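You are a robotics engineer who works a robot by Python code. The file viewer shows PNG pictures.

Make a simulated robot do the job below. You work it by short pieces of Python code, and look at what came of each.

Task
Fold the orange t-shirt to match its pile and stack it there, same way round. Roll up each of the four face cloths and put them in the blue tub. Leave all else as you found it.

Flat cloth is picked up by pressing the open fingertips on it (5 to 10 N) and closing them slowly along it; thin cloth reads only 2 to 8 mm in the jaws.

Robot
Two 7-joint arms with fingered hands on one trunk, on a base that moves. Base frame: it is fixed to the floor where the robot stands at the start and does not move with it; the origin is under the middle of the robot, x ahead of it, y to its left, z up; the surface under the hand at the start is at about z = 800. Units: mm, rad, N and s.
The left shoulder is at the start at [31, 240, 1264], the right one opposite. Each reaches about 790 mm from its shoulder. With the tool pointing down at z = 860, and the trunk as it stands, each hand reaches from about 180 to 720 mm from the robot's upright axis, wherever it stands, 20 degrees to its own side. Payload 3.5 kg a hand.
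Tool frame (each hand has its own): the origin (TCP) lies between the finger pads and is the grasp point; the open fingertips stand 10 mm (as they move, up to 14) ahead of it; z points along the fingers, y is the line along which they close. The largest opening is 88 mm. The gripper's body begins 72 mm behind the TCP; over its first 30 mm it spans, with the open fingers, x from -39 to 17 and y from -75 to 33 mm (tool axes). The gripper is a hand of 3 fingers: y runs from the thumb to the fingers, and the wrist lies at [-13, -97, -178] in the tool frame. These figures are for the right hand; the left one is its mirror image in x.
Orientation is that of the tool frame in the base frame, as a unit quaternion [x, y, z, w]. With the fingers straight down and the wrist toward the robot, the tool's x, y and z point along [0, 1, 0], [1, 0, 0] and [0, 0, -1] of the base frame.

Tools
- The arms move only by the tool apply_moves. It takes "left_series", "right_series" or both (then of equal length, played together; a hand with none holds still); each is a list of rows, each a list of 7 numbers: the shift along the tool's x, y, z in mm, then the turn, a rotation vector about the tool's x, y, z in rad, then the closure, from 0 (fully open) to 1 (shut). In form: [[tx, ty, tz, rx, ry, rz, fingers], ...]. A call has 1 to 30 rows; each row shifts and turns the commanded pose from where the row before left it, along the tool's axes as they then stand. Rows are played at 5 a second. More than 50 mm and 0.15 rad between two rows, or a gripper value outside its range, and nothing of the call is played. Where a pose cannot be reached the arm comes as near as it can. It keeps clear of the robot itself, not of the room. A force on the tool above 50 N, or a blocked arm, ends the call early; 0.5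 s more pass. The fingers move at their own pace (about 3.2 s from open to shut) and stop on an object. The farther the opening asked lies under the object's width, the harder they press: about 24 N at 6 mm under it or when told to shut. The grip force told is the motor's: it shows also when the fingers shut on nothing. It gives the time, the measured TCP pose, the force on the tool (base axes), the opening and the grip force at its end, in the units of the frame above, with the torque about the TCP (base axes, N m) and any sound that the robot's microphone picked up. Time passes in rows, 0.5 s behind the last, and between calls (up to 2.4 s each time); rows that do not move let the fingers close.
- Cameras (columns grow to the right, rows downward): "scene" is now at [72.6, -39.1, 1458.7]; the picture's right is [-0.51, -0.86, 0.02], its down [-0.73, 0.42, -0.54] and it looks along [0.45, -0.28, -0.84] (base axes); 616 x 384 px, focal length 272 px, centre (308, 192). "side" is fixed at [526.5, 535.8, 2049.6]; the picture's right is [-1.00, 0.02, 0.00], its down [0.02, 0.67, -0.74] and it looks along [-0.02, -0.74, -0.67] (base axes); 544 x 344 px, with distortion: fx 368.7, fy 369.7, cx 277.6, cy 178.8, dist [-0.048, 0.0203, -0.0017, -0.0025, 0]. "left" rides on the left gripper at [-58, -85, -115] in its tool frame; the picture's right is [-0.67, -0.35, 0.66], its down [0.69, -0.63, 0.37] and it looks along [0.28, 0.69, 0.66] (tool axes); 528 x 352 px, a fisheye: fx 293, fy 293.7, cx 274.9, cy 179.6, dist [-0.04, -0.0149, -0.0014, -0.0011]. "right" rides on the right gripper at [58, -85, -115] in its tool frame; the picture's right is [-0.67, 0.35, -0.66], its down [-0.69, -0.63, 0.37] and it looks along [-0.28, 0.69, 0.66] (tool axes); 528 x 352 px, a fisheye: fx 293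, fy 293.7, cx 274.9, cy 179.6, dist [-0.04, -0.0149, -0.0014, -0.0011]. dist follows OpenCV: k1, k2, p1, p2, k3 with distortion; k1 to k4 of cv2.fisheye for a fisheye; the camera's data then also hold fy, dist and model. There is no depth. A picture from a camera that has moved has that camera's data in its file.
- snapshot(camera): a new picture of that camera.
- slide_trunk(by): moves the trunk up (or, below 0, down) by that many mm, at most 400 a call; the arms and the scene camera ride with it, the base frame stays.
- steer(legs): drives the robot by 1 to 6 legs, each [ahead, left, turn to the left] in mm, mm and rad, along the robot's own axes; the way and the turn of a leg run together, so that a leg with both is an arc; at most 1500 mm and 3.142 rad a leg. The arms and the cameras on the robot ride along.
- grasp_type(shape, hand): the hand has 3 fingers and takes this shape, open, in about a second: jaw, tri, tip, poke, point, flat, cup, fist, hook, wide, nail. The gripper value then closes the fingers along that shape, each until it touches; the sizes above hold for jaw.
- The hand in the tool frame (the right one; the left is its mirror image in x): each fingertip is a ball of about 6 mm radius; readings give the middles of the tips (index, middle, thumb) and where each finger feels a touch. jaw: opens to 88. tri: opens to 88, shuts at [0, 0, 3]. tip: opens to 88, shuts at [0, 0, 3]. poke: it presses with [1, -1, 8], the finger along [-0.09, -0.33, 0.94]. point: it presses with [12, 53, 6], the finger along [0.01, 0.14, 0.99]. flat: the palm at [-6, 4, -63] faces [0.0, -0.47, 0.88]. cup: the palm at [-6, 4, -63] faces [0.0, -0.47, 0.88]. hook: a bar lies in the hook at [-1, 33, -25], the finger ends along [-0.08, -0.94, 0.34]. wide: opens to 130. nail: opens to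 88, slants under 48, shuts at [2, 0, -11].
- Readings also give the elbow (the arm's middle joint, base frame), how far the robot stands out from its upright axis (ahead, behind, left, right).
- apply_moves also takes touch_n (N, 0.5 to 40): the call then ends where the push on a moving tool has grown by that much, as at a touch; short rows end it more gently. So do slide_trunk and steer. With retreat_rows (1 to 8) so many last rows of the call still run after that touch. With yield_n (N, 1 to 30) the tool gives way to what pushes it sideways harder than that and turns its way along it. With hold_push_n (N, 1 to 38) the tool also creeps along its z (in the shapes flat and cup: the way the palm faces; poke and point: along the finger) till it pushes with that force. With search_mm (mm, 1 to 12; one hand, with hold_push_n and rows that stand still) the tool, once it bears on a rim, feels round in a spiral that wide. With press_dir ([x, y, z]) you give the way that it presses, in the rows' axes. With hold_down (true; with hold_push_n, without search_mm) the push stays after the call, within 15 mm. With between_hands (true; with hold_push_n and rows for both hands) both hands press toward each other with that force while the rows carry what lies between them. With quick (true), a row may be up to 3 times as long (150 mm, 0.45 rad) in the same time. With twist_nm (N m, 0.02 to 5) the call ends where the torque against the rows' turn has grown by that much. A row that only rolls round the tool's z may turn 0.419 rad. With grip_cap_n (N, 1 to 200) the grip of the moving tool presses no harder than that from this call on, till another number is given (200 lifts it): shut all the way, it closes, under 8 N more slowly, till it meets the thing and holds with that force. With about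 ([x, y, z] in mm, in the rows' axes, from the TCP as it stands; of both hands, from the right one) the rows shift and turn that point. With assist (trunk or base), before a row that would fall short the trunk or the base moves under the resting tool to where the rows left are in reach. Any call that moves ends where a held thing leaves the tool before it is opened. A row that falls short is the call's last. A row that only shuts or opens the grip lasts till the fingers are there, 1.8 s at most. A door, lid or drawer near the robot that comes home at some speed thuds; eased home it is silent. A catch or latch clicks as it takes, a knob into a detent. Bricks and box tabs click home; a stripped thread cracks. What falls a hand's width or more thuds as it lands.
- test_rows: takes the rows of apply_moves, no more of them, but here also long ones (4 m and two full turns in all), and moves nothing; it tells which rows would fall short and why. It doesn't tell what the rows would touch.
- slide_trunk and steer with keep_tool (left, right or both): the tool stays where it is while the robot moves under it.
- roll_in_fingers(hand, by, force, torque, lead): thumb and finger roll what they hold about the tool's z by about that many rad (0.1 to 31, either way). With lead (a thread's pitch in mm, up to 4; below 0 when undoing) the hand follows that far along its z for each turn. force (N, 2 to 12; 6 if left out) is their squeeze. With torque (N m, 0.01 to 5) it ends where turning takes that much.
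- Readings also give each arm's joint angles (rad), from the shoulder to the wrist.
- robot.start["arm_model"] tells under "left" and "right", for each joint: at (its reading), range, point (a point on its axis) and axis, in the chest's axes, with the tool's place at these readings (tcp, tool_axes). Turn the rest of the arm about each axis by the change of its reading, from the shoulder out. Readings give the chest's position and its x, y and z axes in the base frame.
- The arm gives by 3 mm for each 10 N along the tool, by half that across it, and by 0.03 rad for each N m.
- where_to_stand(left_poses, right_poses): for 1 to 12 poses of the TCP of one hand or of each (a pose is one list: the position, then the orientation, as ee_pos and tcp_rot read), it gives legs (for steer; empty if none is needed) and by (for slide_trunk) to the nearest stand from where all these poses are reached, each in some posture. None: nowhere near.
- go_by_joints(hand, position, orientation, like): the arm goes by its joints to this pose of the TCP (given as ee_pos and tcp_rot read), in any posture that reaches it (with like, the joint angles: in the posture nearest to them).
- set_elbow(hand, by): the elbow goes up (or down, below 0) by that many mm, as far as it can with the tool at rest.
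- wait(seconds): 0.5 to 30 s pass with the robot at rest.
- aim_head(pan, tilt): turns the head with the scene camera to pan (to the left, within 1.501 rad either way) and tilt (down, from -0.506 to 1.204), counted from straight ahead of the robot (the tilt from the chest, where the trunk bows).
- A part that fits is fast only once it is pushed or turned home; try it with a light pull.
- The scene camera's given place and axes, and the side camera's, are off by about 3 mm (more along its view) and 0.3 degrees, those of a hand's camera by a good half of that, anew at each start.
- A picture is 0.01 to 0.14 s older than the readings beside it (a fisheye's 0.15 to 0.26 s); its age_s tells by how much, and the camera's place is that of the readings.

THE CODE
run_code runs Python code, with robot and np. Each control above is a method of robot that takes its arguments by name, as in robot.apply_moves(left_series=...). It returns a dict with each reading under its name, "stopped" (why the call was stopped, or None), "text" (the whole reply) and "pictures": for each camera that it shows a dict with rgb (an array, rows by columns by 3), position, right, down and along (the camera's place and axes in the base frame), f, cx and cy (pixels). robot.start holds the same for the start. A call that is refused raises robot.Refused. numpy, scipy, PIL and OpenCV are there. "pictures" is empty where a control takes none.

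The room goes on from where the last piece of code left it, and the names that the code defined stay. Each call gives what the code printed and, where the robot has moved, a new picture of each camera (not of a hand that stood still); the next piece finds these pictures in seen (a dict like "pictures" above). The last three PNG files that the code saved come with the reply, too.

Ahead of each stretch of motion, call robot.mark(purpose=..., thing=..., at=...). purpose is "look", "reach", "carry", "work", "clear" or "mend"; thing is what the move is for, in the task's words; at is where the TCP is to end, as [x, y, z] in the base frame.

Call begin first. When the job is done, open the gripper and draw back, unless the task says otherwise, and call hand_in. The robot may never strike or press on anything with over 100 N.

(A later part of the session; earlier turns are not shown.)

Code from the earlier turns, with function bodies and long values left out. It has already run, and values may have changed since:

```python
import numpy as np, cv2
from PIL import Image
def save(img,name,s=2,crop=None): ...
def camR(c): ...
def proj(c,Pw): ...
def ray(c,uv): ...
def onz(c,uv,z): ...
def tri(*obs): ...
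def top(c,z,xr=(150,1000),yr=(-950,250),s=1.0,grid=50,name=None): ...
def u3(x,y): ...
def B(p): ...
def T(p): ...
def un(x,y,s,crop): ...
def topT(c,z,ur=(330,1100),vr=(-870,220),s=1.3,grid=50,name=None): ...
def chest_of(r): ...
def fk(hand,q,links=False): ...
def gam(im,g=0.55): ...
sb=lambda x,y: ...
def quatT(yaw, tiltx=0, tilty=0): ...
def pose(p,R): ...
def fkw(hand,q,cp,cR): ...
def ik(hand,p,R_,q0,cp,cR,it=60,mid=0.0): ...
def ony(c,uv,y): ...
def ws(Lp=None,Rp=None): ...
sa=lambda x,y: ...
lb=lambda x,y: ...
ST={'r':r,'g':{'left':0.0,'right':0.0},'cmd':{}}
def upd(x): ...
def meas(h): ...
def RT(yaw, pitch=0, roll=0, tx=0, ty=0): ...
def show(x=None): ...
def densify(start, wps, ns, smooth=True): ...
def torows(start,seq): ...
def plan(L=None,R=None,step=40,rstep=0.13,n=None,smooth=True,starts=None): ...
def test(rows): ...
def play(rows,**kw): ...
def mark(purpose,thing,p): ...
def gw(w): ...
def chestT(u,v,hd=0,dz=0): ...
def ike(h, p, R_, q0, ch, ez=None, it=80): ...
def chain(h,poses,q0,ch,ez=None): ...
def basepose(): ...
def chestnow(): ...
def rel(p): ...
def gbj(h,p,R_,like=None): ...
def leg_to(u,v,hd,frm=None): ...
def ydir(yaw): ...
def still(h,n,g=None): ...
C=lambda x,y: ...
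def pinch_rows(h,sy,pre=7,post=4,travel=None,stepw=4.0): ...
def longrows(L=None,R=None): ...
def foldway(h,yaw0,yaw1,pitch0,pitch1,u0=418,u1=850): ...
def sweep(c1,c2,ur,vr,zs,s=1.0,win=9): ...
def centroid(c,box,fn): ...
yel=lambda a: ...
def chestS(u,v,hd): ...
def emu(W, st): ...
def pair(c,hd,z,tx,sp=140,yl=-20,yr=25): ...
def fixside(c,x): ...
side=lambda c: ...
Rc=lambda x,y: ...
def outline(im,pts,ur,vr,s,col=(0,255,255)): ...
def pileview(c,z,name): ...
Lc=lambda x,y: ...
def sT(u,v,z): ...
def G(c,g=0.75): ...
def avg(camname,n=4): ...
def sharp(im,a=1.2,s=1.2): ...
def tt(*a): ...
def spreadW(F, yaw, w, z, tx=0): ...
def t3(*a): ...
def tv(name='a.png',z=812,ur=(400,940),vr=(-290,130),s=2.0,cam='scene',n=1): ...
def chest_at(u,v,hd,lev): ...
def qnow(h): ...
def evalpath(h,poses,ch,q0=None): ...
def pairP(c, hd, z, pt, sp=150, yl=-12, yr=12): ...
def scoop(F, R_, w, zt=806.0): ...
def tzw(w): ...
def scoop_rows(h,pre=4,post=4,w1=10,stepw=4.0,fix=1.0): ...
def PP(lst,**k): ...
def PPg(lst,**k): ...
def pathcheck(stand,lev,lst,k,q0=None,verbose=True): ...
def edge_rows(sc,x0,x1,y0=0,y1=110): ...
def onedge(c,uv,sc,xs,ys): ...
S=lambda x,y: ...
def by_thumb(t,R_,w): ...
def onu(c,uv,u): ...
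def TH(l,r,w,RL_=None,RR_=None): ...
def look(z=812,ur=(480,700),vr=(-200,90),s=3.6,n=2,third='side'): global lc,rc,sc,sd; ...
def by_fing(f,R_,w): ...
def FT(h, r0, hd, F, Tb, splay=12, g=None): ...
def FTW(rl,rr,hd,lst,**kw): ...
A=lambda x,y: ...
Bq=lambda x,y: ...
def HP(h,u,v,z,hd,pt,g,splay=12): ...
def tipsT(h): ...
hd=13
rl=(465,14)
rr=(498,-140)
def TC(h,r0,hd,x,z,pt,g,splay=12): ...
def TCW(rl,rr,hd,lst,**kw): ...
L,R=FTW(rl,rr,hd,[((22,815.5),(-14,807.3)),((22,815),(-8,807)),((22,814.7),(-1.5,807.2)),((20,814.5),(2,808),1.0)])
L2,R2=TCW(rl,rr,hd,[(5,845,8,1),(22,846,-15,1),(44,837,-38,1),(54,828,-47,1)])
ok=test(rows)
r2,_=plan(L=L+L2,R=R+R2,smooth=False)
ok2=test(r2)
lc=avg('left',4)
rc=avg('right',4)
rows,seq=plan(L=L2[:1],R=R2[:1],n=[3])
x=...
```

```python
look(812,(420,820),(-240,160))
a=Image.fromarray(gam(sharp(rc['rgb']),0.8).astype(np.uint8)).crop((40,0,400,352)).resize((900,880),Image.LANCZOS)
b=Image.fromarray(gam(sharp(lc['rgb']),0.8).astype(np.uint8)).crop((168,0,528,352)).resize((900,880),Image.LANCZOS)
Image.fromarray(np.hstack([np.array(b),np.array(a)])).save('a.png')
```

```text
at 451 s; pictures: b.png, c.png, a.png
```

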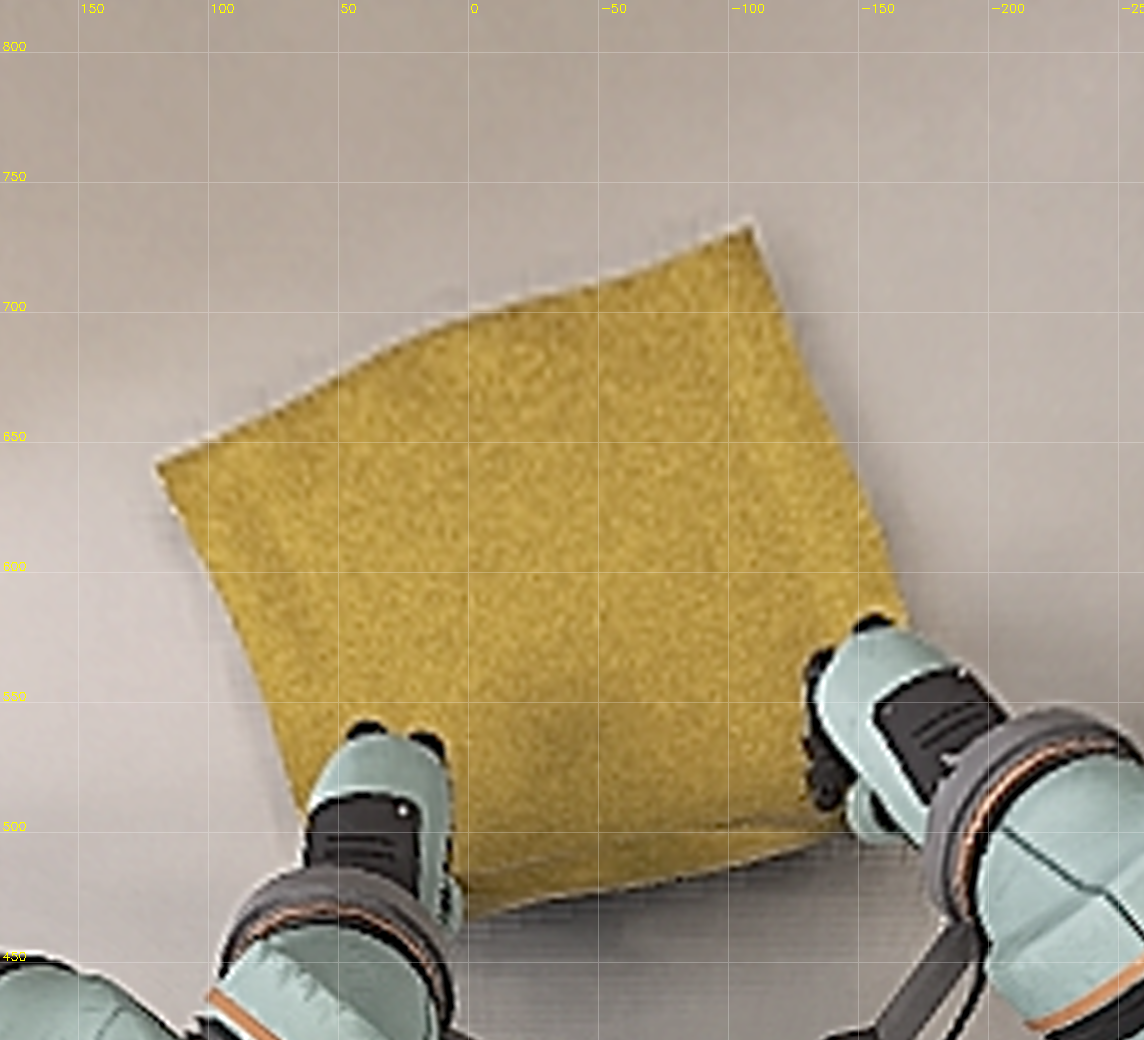

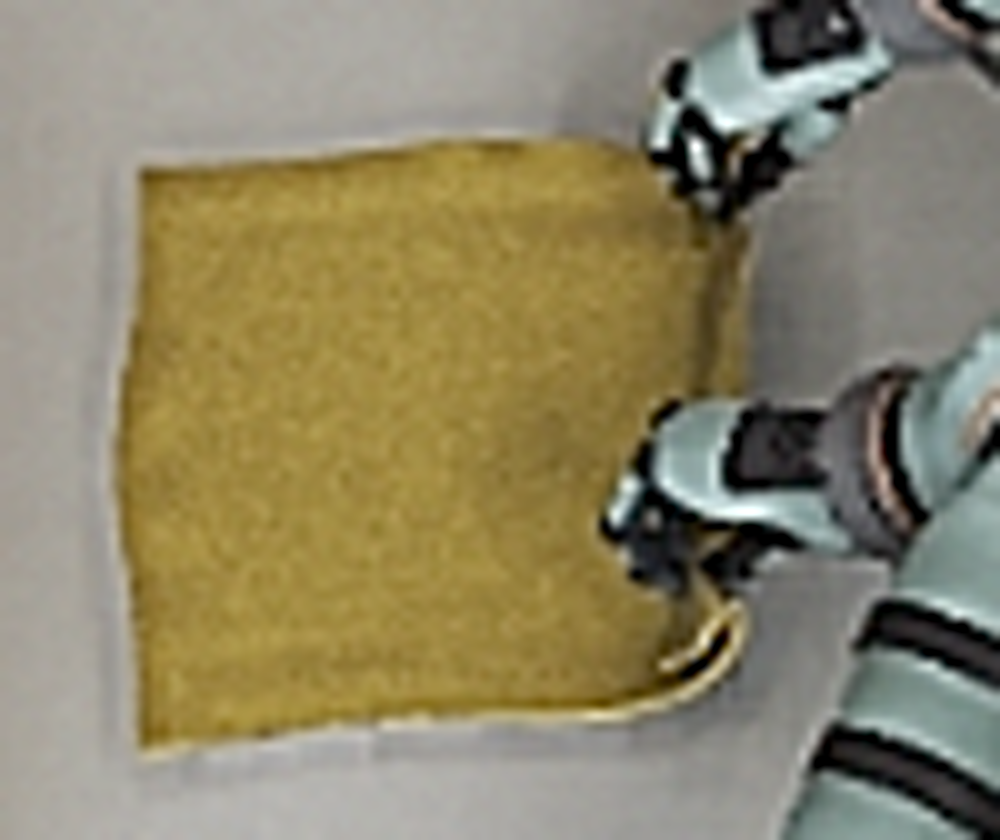

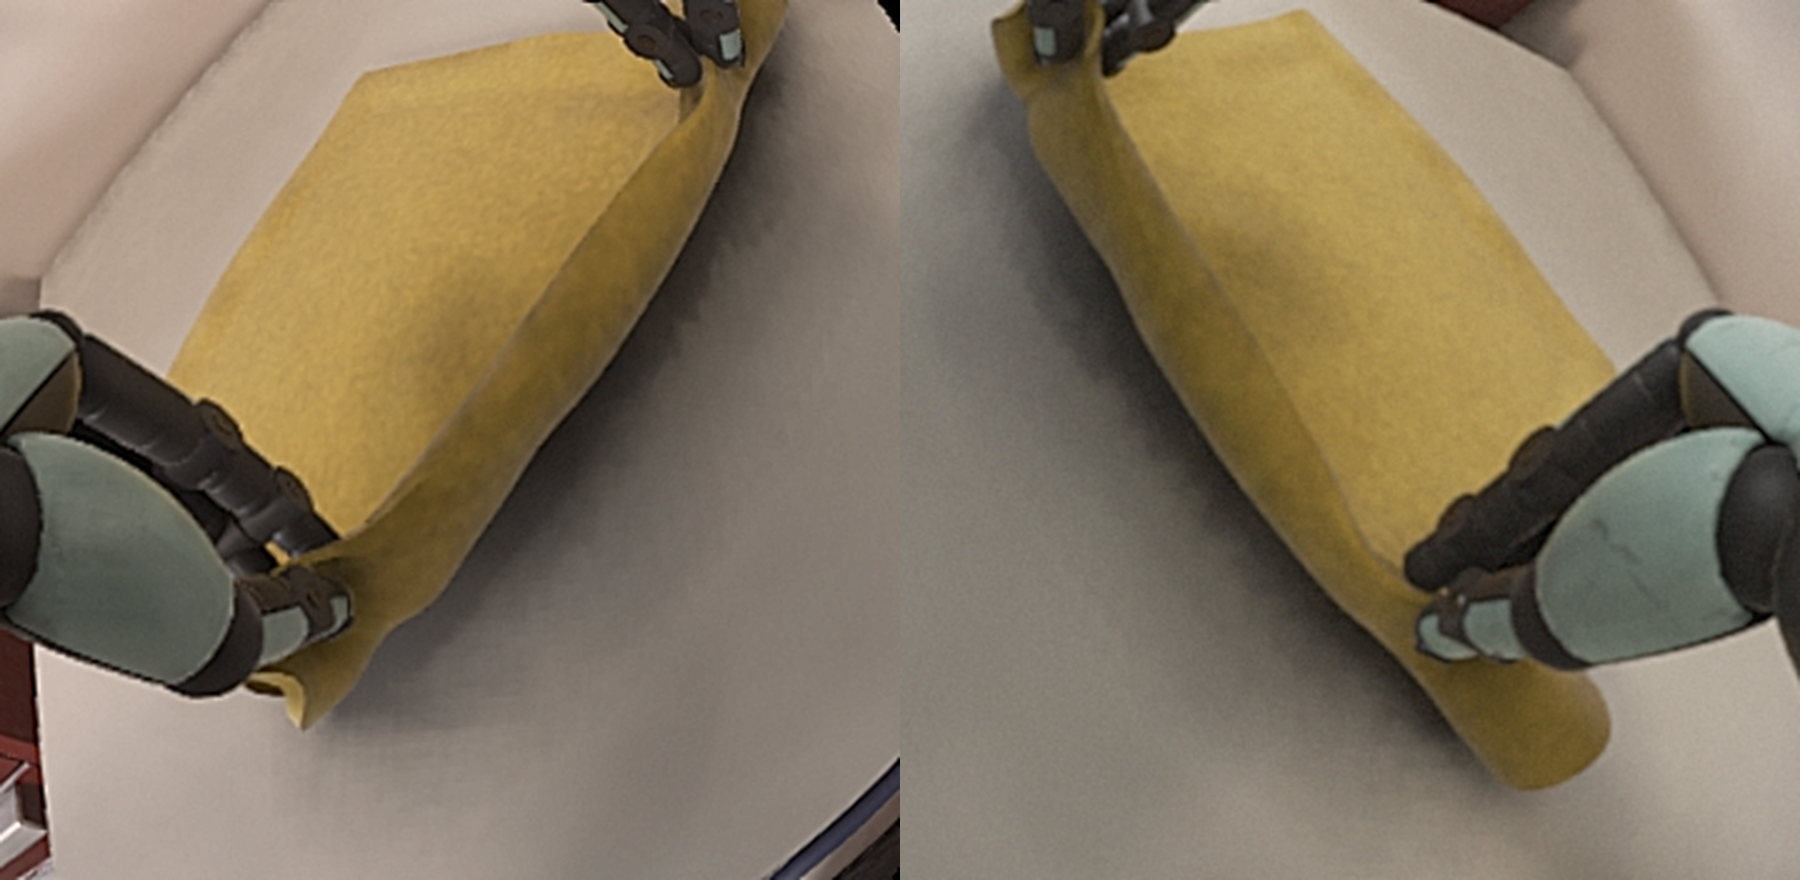

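```python
L2,R2=TCW(rl,rr,hd,[(22,848,-12,1),(44,841,-36,1),(58,828,-46,1)])
L3,R3=FTW(rl,rr,hd,[((66,819),(46,837)),((82,826),(62,846)),((86,856),(56,864)),((56,858),(14,848)),((52,842),(6,828))])
rows,seq=plan(L=L2+L3,R=R2+R3,n=[3,3,2,3,2,3,4,2])
if test(rows):
    x=play(rows); show(); look(816,(420,820),(-240,160))
```

```text
25 rows; ['every row is in reach']
t 456.5 stopped: None
left p [492.1  20.  838. ] y [0.96 0.   0.29] z [ 0.29  0.07 -0.95] F [0.9 0.2 1.4] w 36.5 f 0.0 elb [372. 305. 954.] q [0.707, 0.597, -1.363, 2.327, 0.595, -2.354, 2.36]
right p [ 524.7 -133.   837.7] y [0.87 0.41 0.28] z [ 0.28  0.06 -0.96] F [-1.  -0.5  1.8] w 36.0 f 0.1 elb [ 426. -470. 1061.] q [1.049, 0.887, -1.602, 2.332, 0.363, -1.55, 2.009]
base [141. -58.] 0.0 chest [ 150.  -59. 1169.] [0.9399, -0.3201, -0.1188] [-245.0, 209.0] [430.0, 260.0, 420.0, 480.0]
  > left joints allow a turn about the tool's z of: [3.142, -1.047]
  > right joints allow a turn about the tool's z of: [1.571, -3.316]
at 456 s; pictures: scene, right, left, side, a.png, b.png, c.png
```

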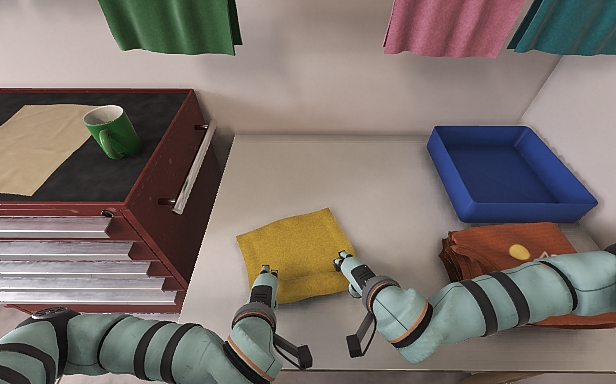

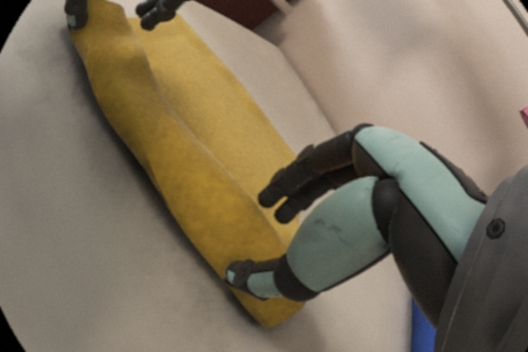

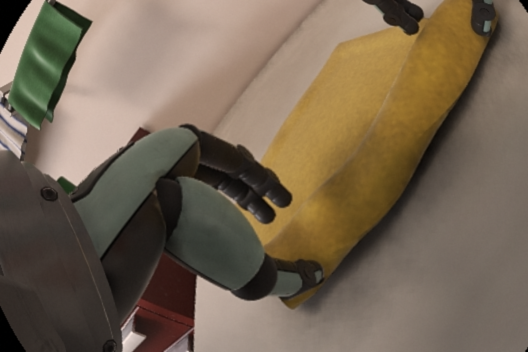

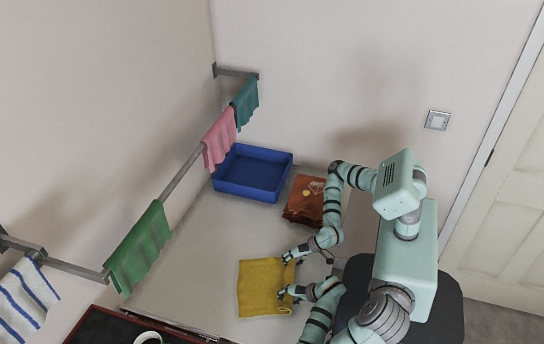

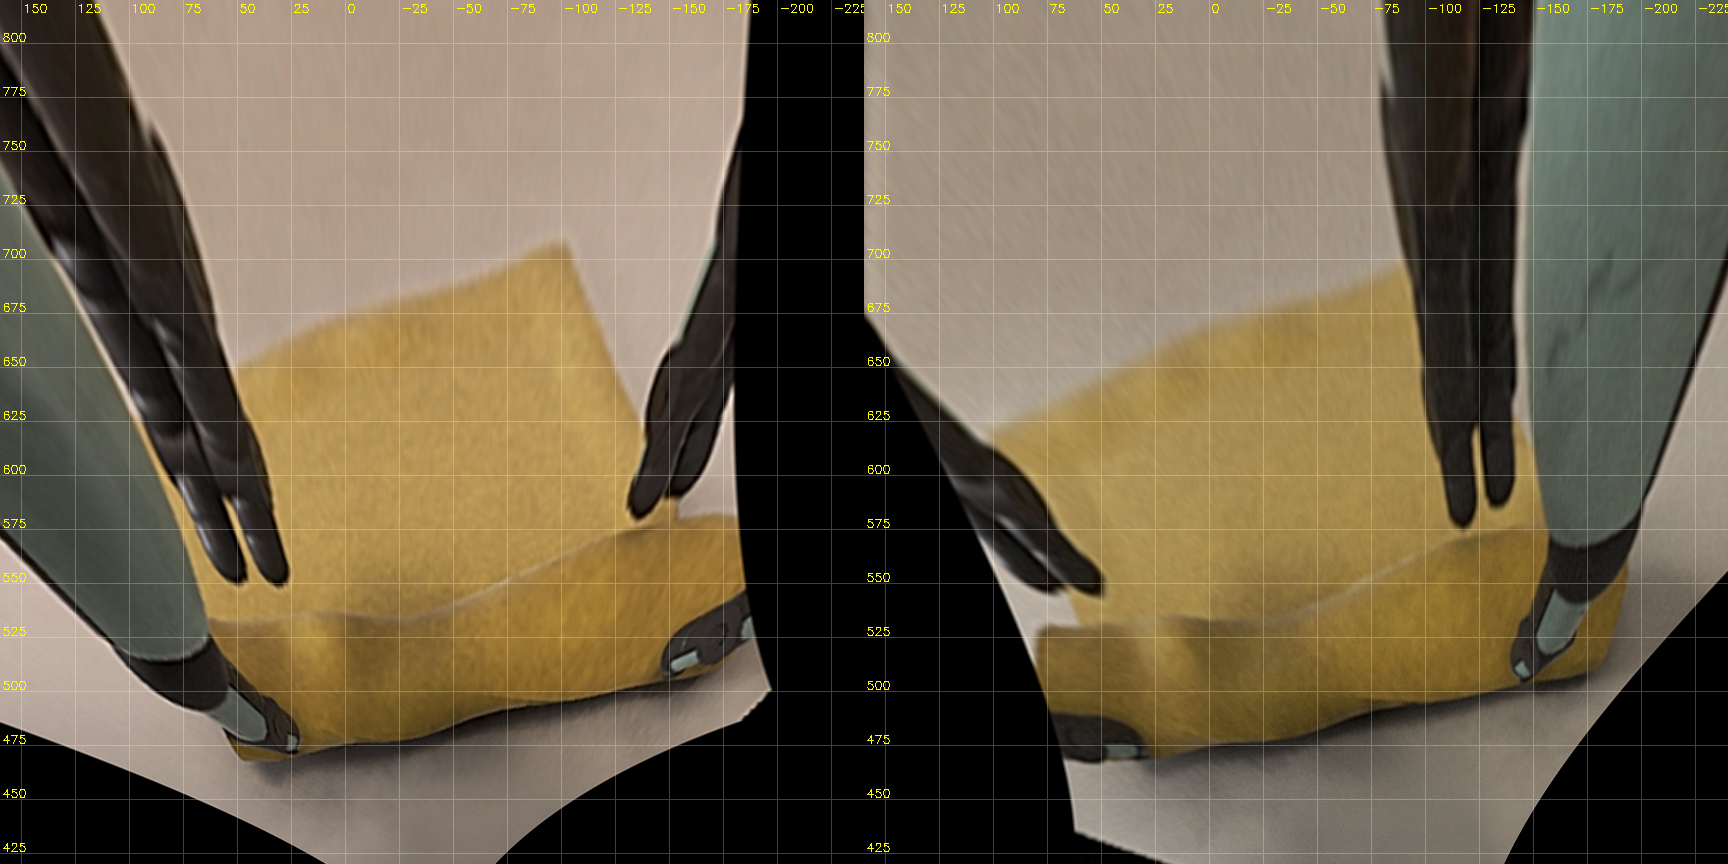

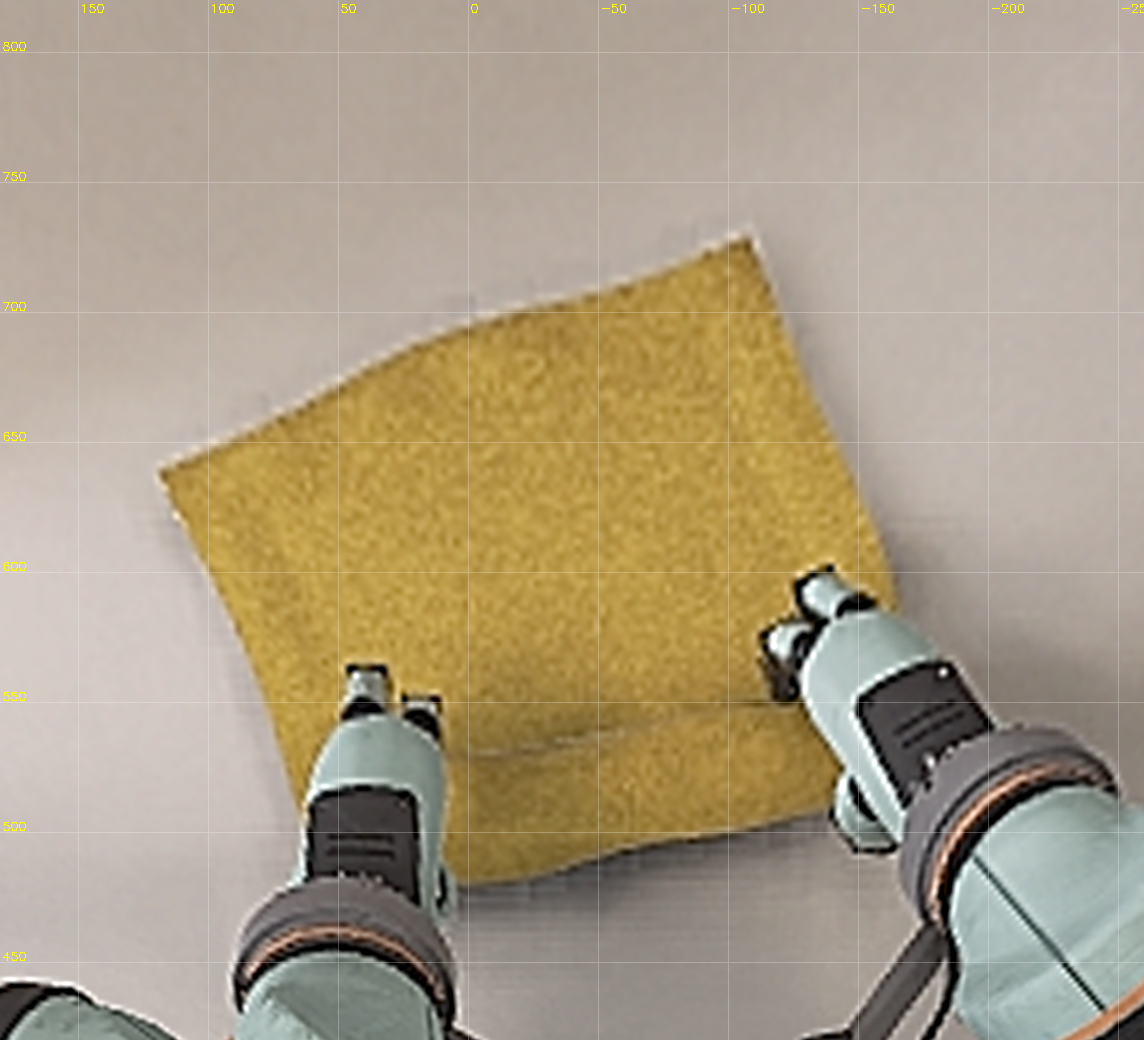

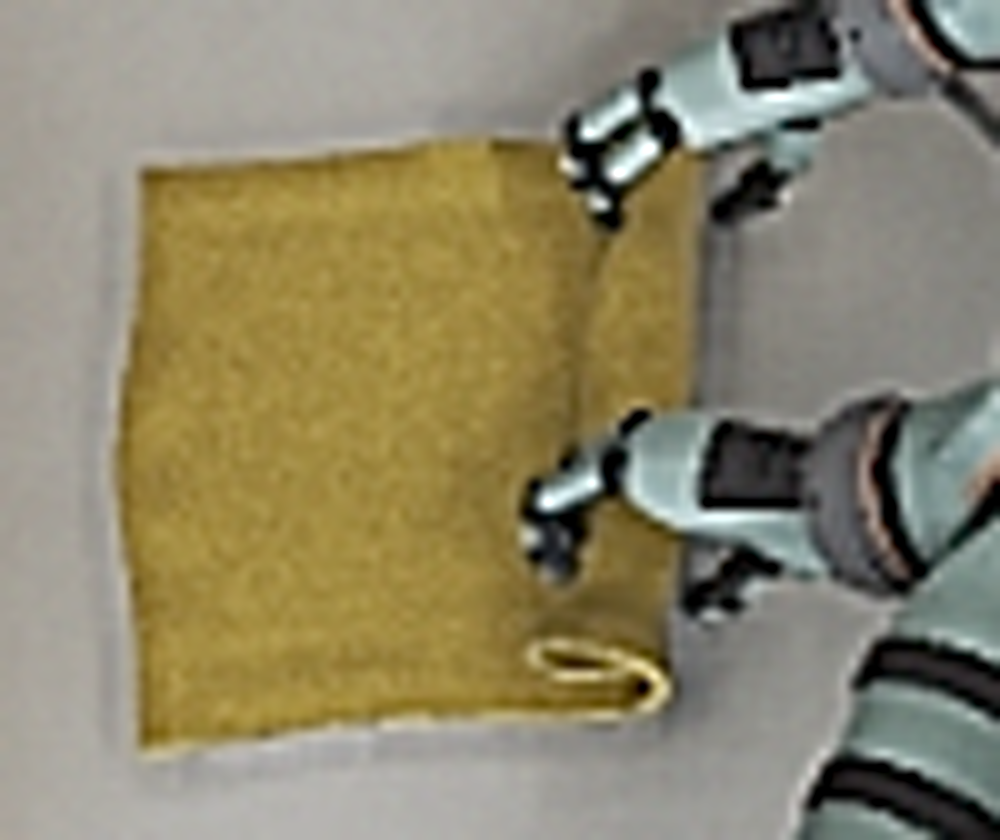

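```python
hd=13; rl=(475,16); rr=(508,-139)
L,R=FTW(rl,rr,hd,[((31,831),(-19,814)),((30,820),(-18,807.3)),((30,819),(-6,807.2)),((30,818.5),(6,807.6)),((28,818),(9,809),1.0)])
for a,b in zip(L,R): print(a[0].round(1),round(88*(1-a[2]),1),'|',b[0].round(1),b[1][:,2].round(2))
rows,seq=plan(L=L,R=R,n=[2,2,2,2,1],smooth=False)
for h in rows: rows[h]+=[[0,0,0,0,0,0,1.0]]*1
L2,R2=TCW(rl,rr,hd,[(20,842,10,1)])
r2,_=plan(L=L+L2,R=R+R2,smooth=False); ok2=test(r2)
if ok2:
    mark('work','yellow face cloth',L[-1][0]); x=play(rows); show()
    look(816,(420,820),(-240,160))
def hands(name='a.png',s=2.5):
    a=Image.fromarray(gam(sharp(rc['rgb']),0.8).astype(np.uint8)).crop((0,0,400,352)).resize((int(400*s),int(352*s)),Image.LANCZOS)
    b=Image.fromarray(gam(sharp(lc['rgb']),0.8).astype(np.uint8)).crop((128,0,528,352)).resize((int(400*s),int(352*s)),Image.LANCZOS)
    Image.fromarray(np.hstack([np.array(b),np.array(a)])).save(name)
hands(s=2.2)
```

```text
[479.8  17.1 825.6] 42.0 | [ 512.8 -137.9  825.6] [ 0.31  0.07 -0.95]
[480.   17.2 816.8] 38.8 | [ 513.  -137.8  816.8] [ 0.25  0.06 -0.97]
[485.7  18.5 816.2] 26.7 | [ 518.7 -136.5  816.2] [ 0.3   0.07 -0.95]
[491.2  19.7 816.1] 14.9 | [ 524.2 -135.3  816.1] [ 0.4   0.09 -0.91]
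[491.6  19.8 816.5] 0.0 | [ 524.6 -135.2  816.5] [ 0.42  0.1  -0.9 ]
8 rows; ['every row is in reach']
t 458.9 stopped: None
left p [491.4  19.5 816.7] y [0.91 0.   0.41] z [ 0.41  0.09 -0.91] F [ 0.5 -0.9  3. ] w 2.3 f 0.1 elb [368. 300. 948.] q [0.705, 0.574, -1.508, 2.234, 0.391, -2.349, 2.435]
right p [ 524.6 -135.1  817. ] y [0.81 0.4  0.42] z [ 0.42  0.1  -0.9 ] F [-2.6 -0.6  1.6] w 2.0 f 0.1 elb [ 407. -473. 1032.] q [0.939, 0.862, -1.665, 2.264, 0.04, -1.545, 2.077]
base [141. -58.] 0.0 chest [ 150.  -59. 1169.] [0.9399, -0.3201, -0.1188] [-245.0, 209.0] [410.0, 260.0, 420.0, 490.0]
  > left joints allow a turn about the tool's z of: [3.142, -1.222]
  > right joints allow a turn about the tool's z of: [1.745, -3.316]
at 460 s; pictures: scene, right, left, side, b.png, c.png, a.png
```

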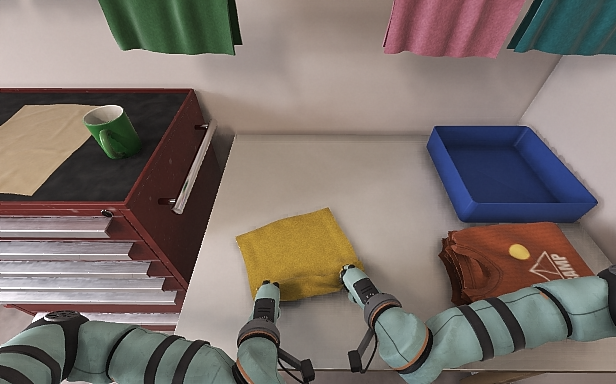

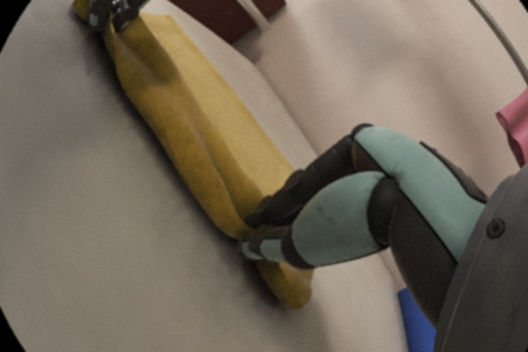

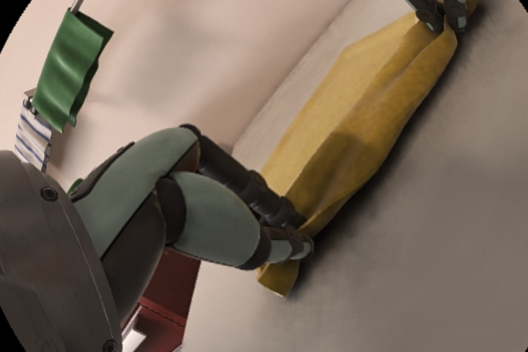

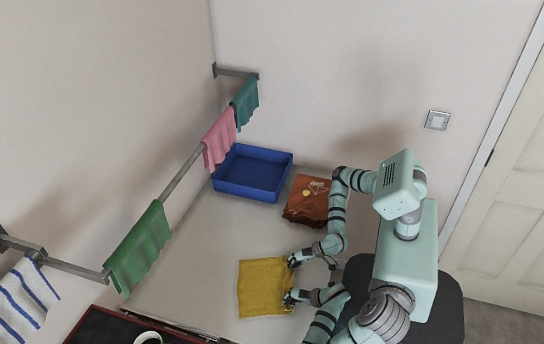

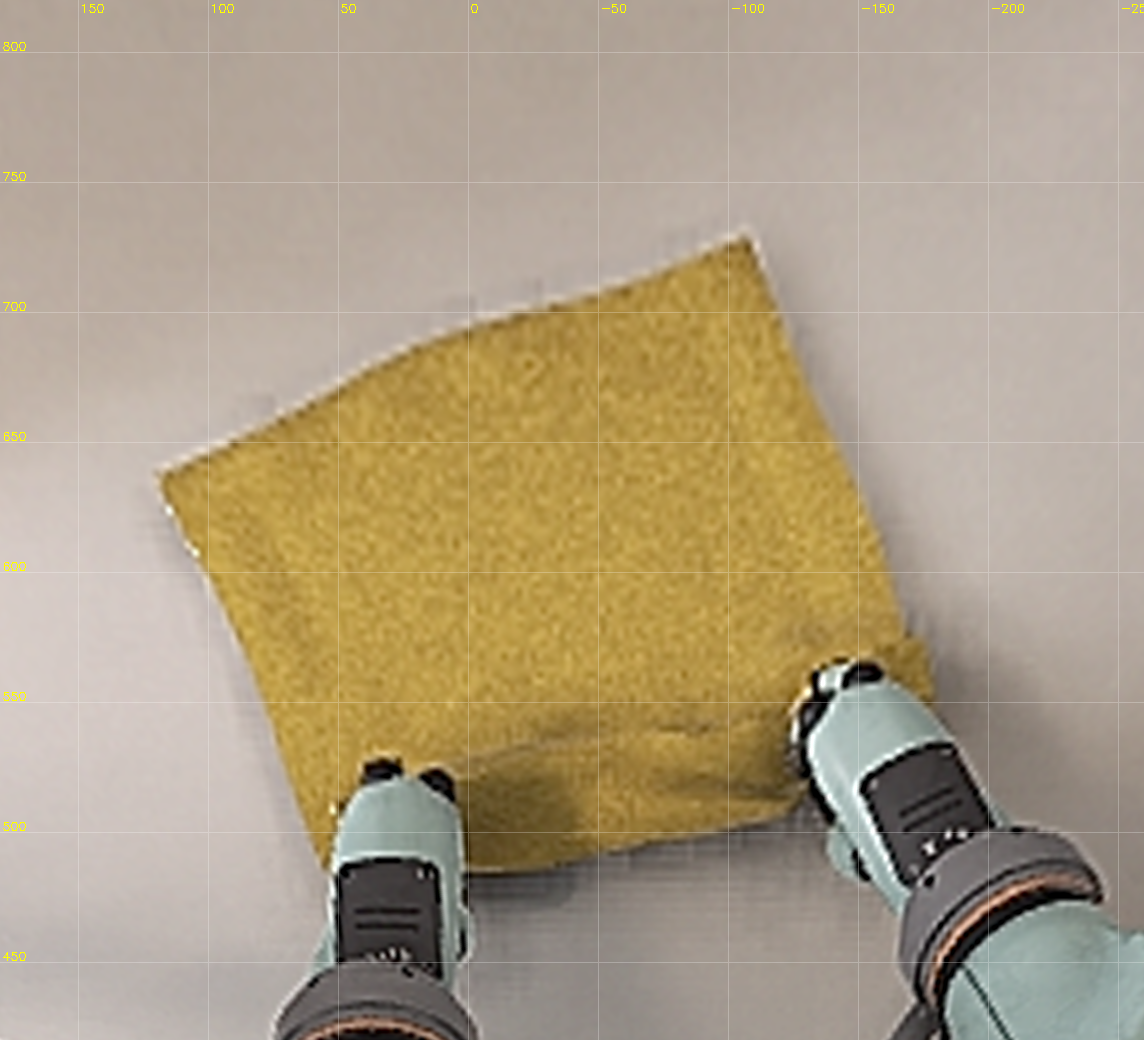

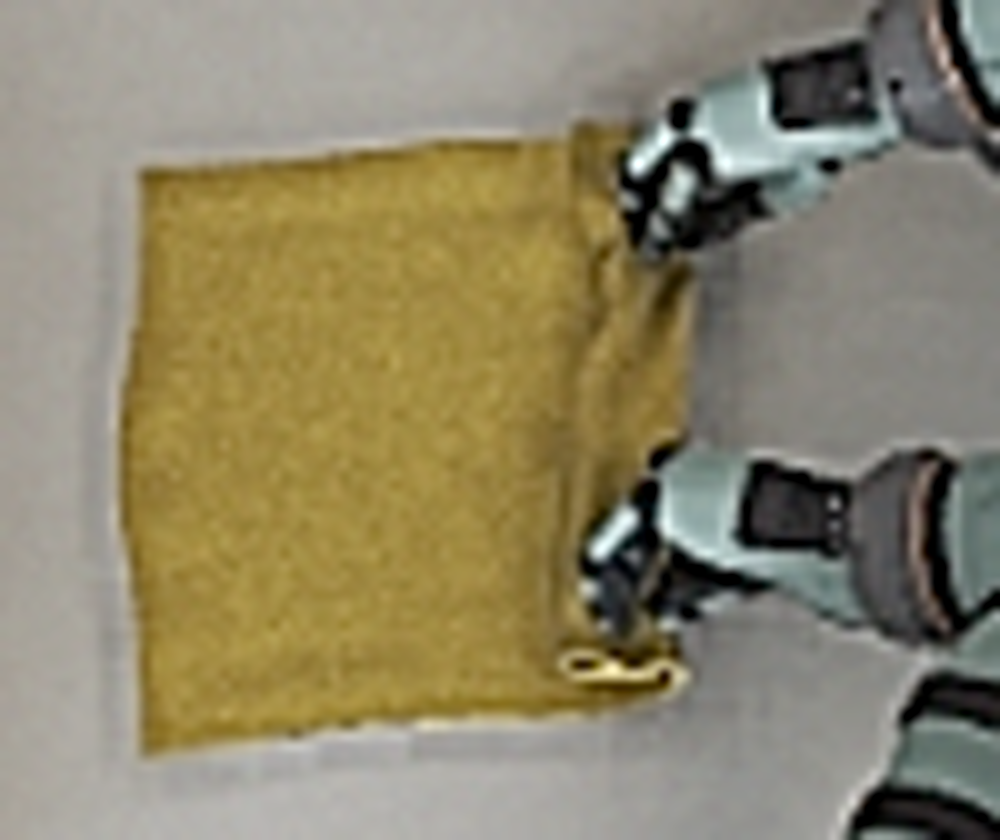

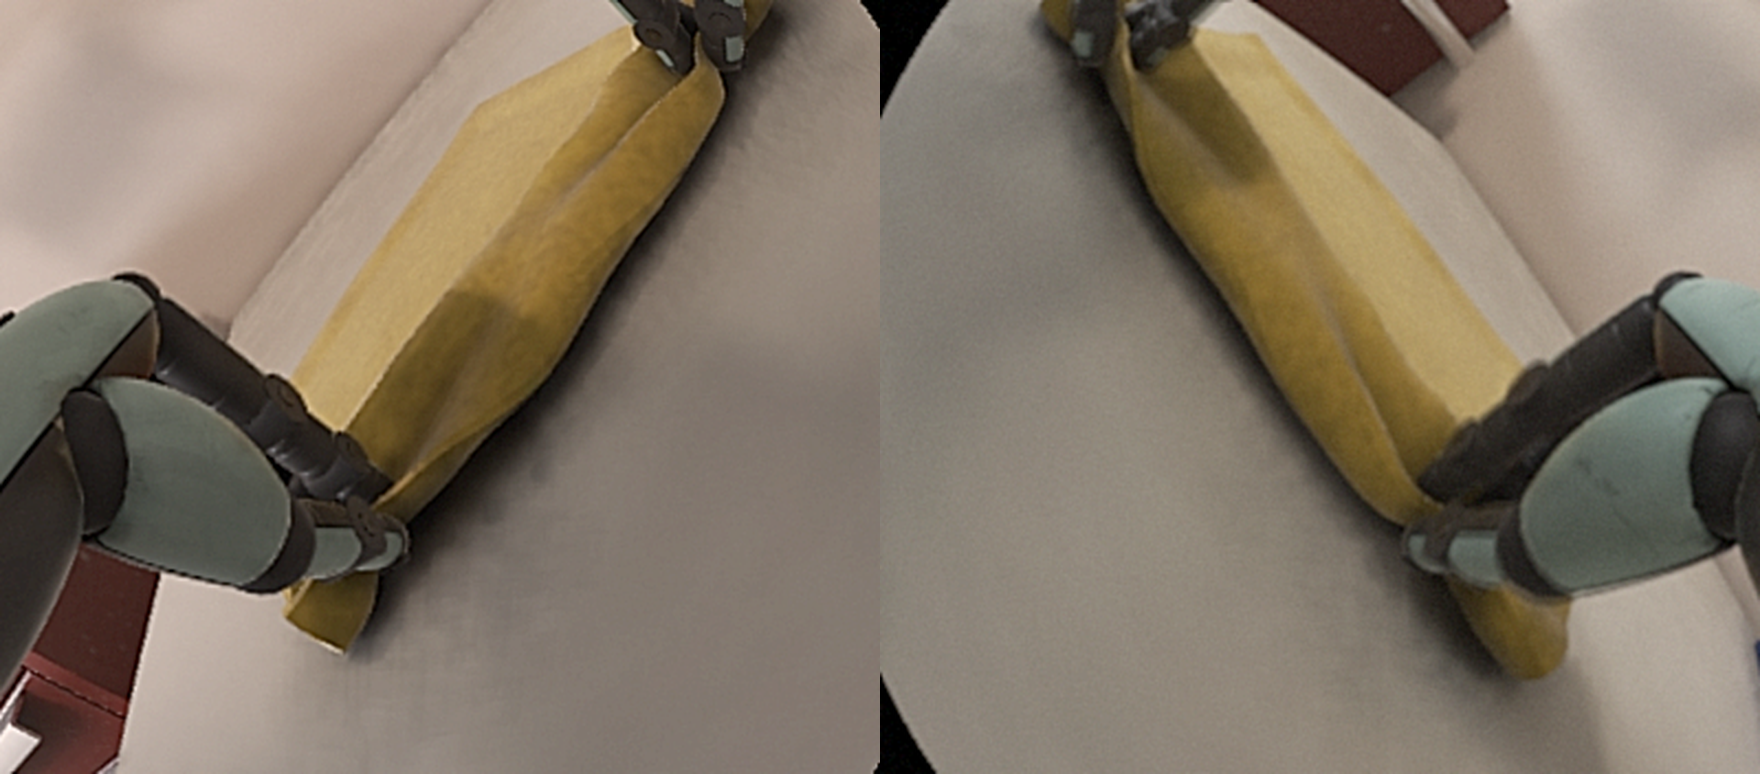

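```python
L2,R2=TCW(rl,rr,hd,[(20,840,8,1),(34,849,-14,1),(52,845,-35,1),(66,835,-46,1)])
L3,R3=FTW(rl,rr,hd,[((75,825),(55,844)),((91,832),(71,852)),((94,864),(62,872)),((66,868),(16,856)),((62,850),(0,832))])
rows,seq=plan(L=L2+L3,R=R2+R3,n=[3,3,3,2,3,2,3,4,2])
if test(rows):
    x=play(rows); show(); look(822,(420,820),(-240,160))
```

```text
27 rows; ['every row is in reach']
t 465.8 stopped: None
left p [504.4  22.4 843.9] y [0.96 0.01 0.28] z [ 0.28  0.07 -0.96] F [ 1.1 -0.9  1.1] w 51.0 f 0.0 elb [379. 308. 960.] q [0.735, 0.614, -1.325, 2.325, 0.644, -2.33, 2.332]
right p [ 537.  -132.7  843.7] y [0.87 0.41 0.27] z [ 0.27  0.06 -0.96] F [-1.3  1.   2.6] w 52.2 f 0.0 elb [ 438. -466. 1079.] q [1.127, 0.895, -1.627, 2.316, 0.414, -1.517, 2.026]
base [141. -58.] 0.0 chest [ 150.  -59. 1168.] [0.9398, -0.3201, -0.1198] [-245.0, 209.0] [440.0, 260.0, 420.0, 480.0]
  > left joints allow a turn about the tool's z of: [3.142, -1.047]
  > right joints allow a turn about the tool's z of: [1.571, -3.491]
at 466 s; pictures: scene, right, left, side, a.png, b.png, c.png
```

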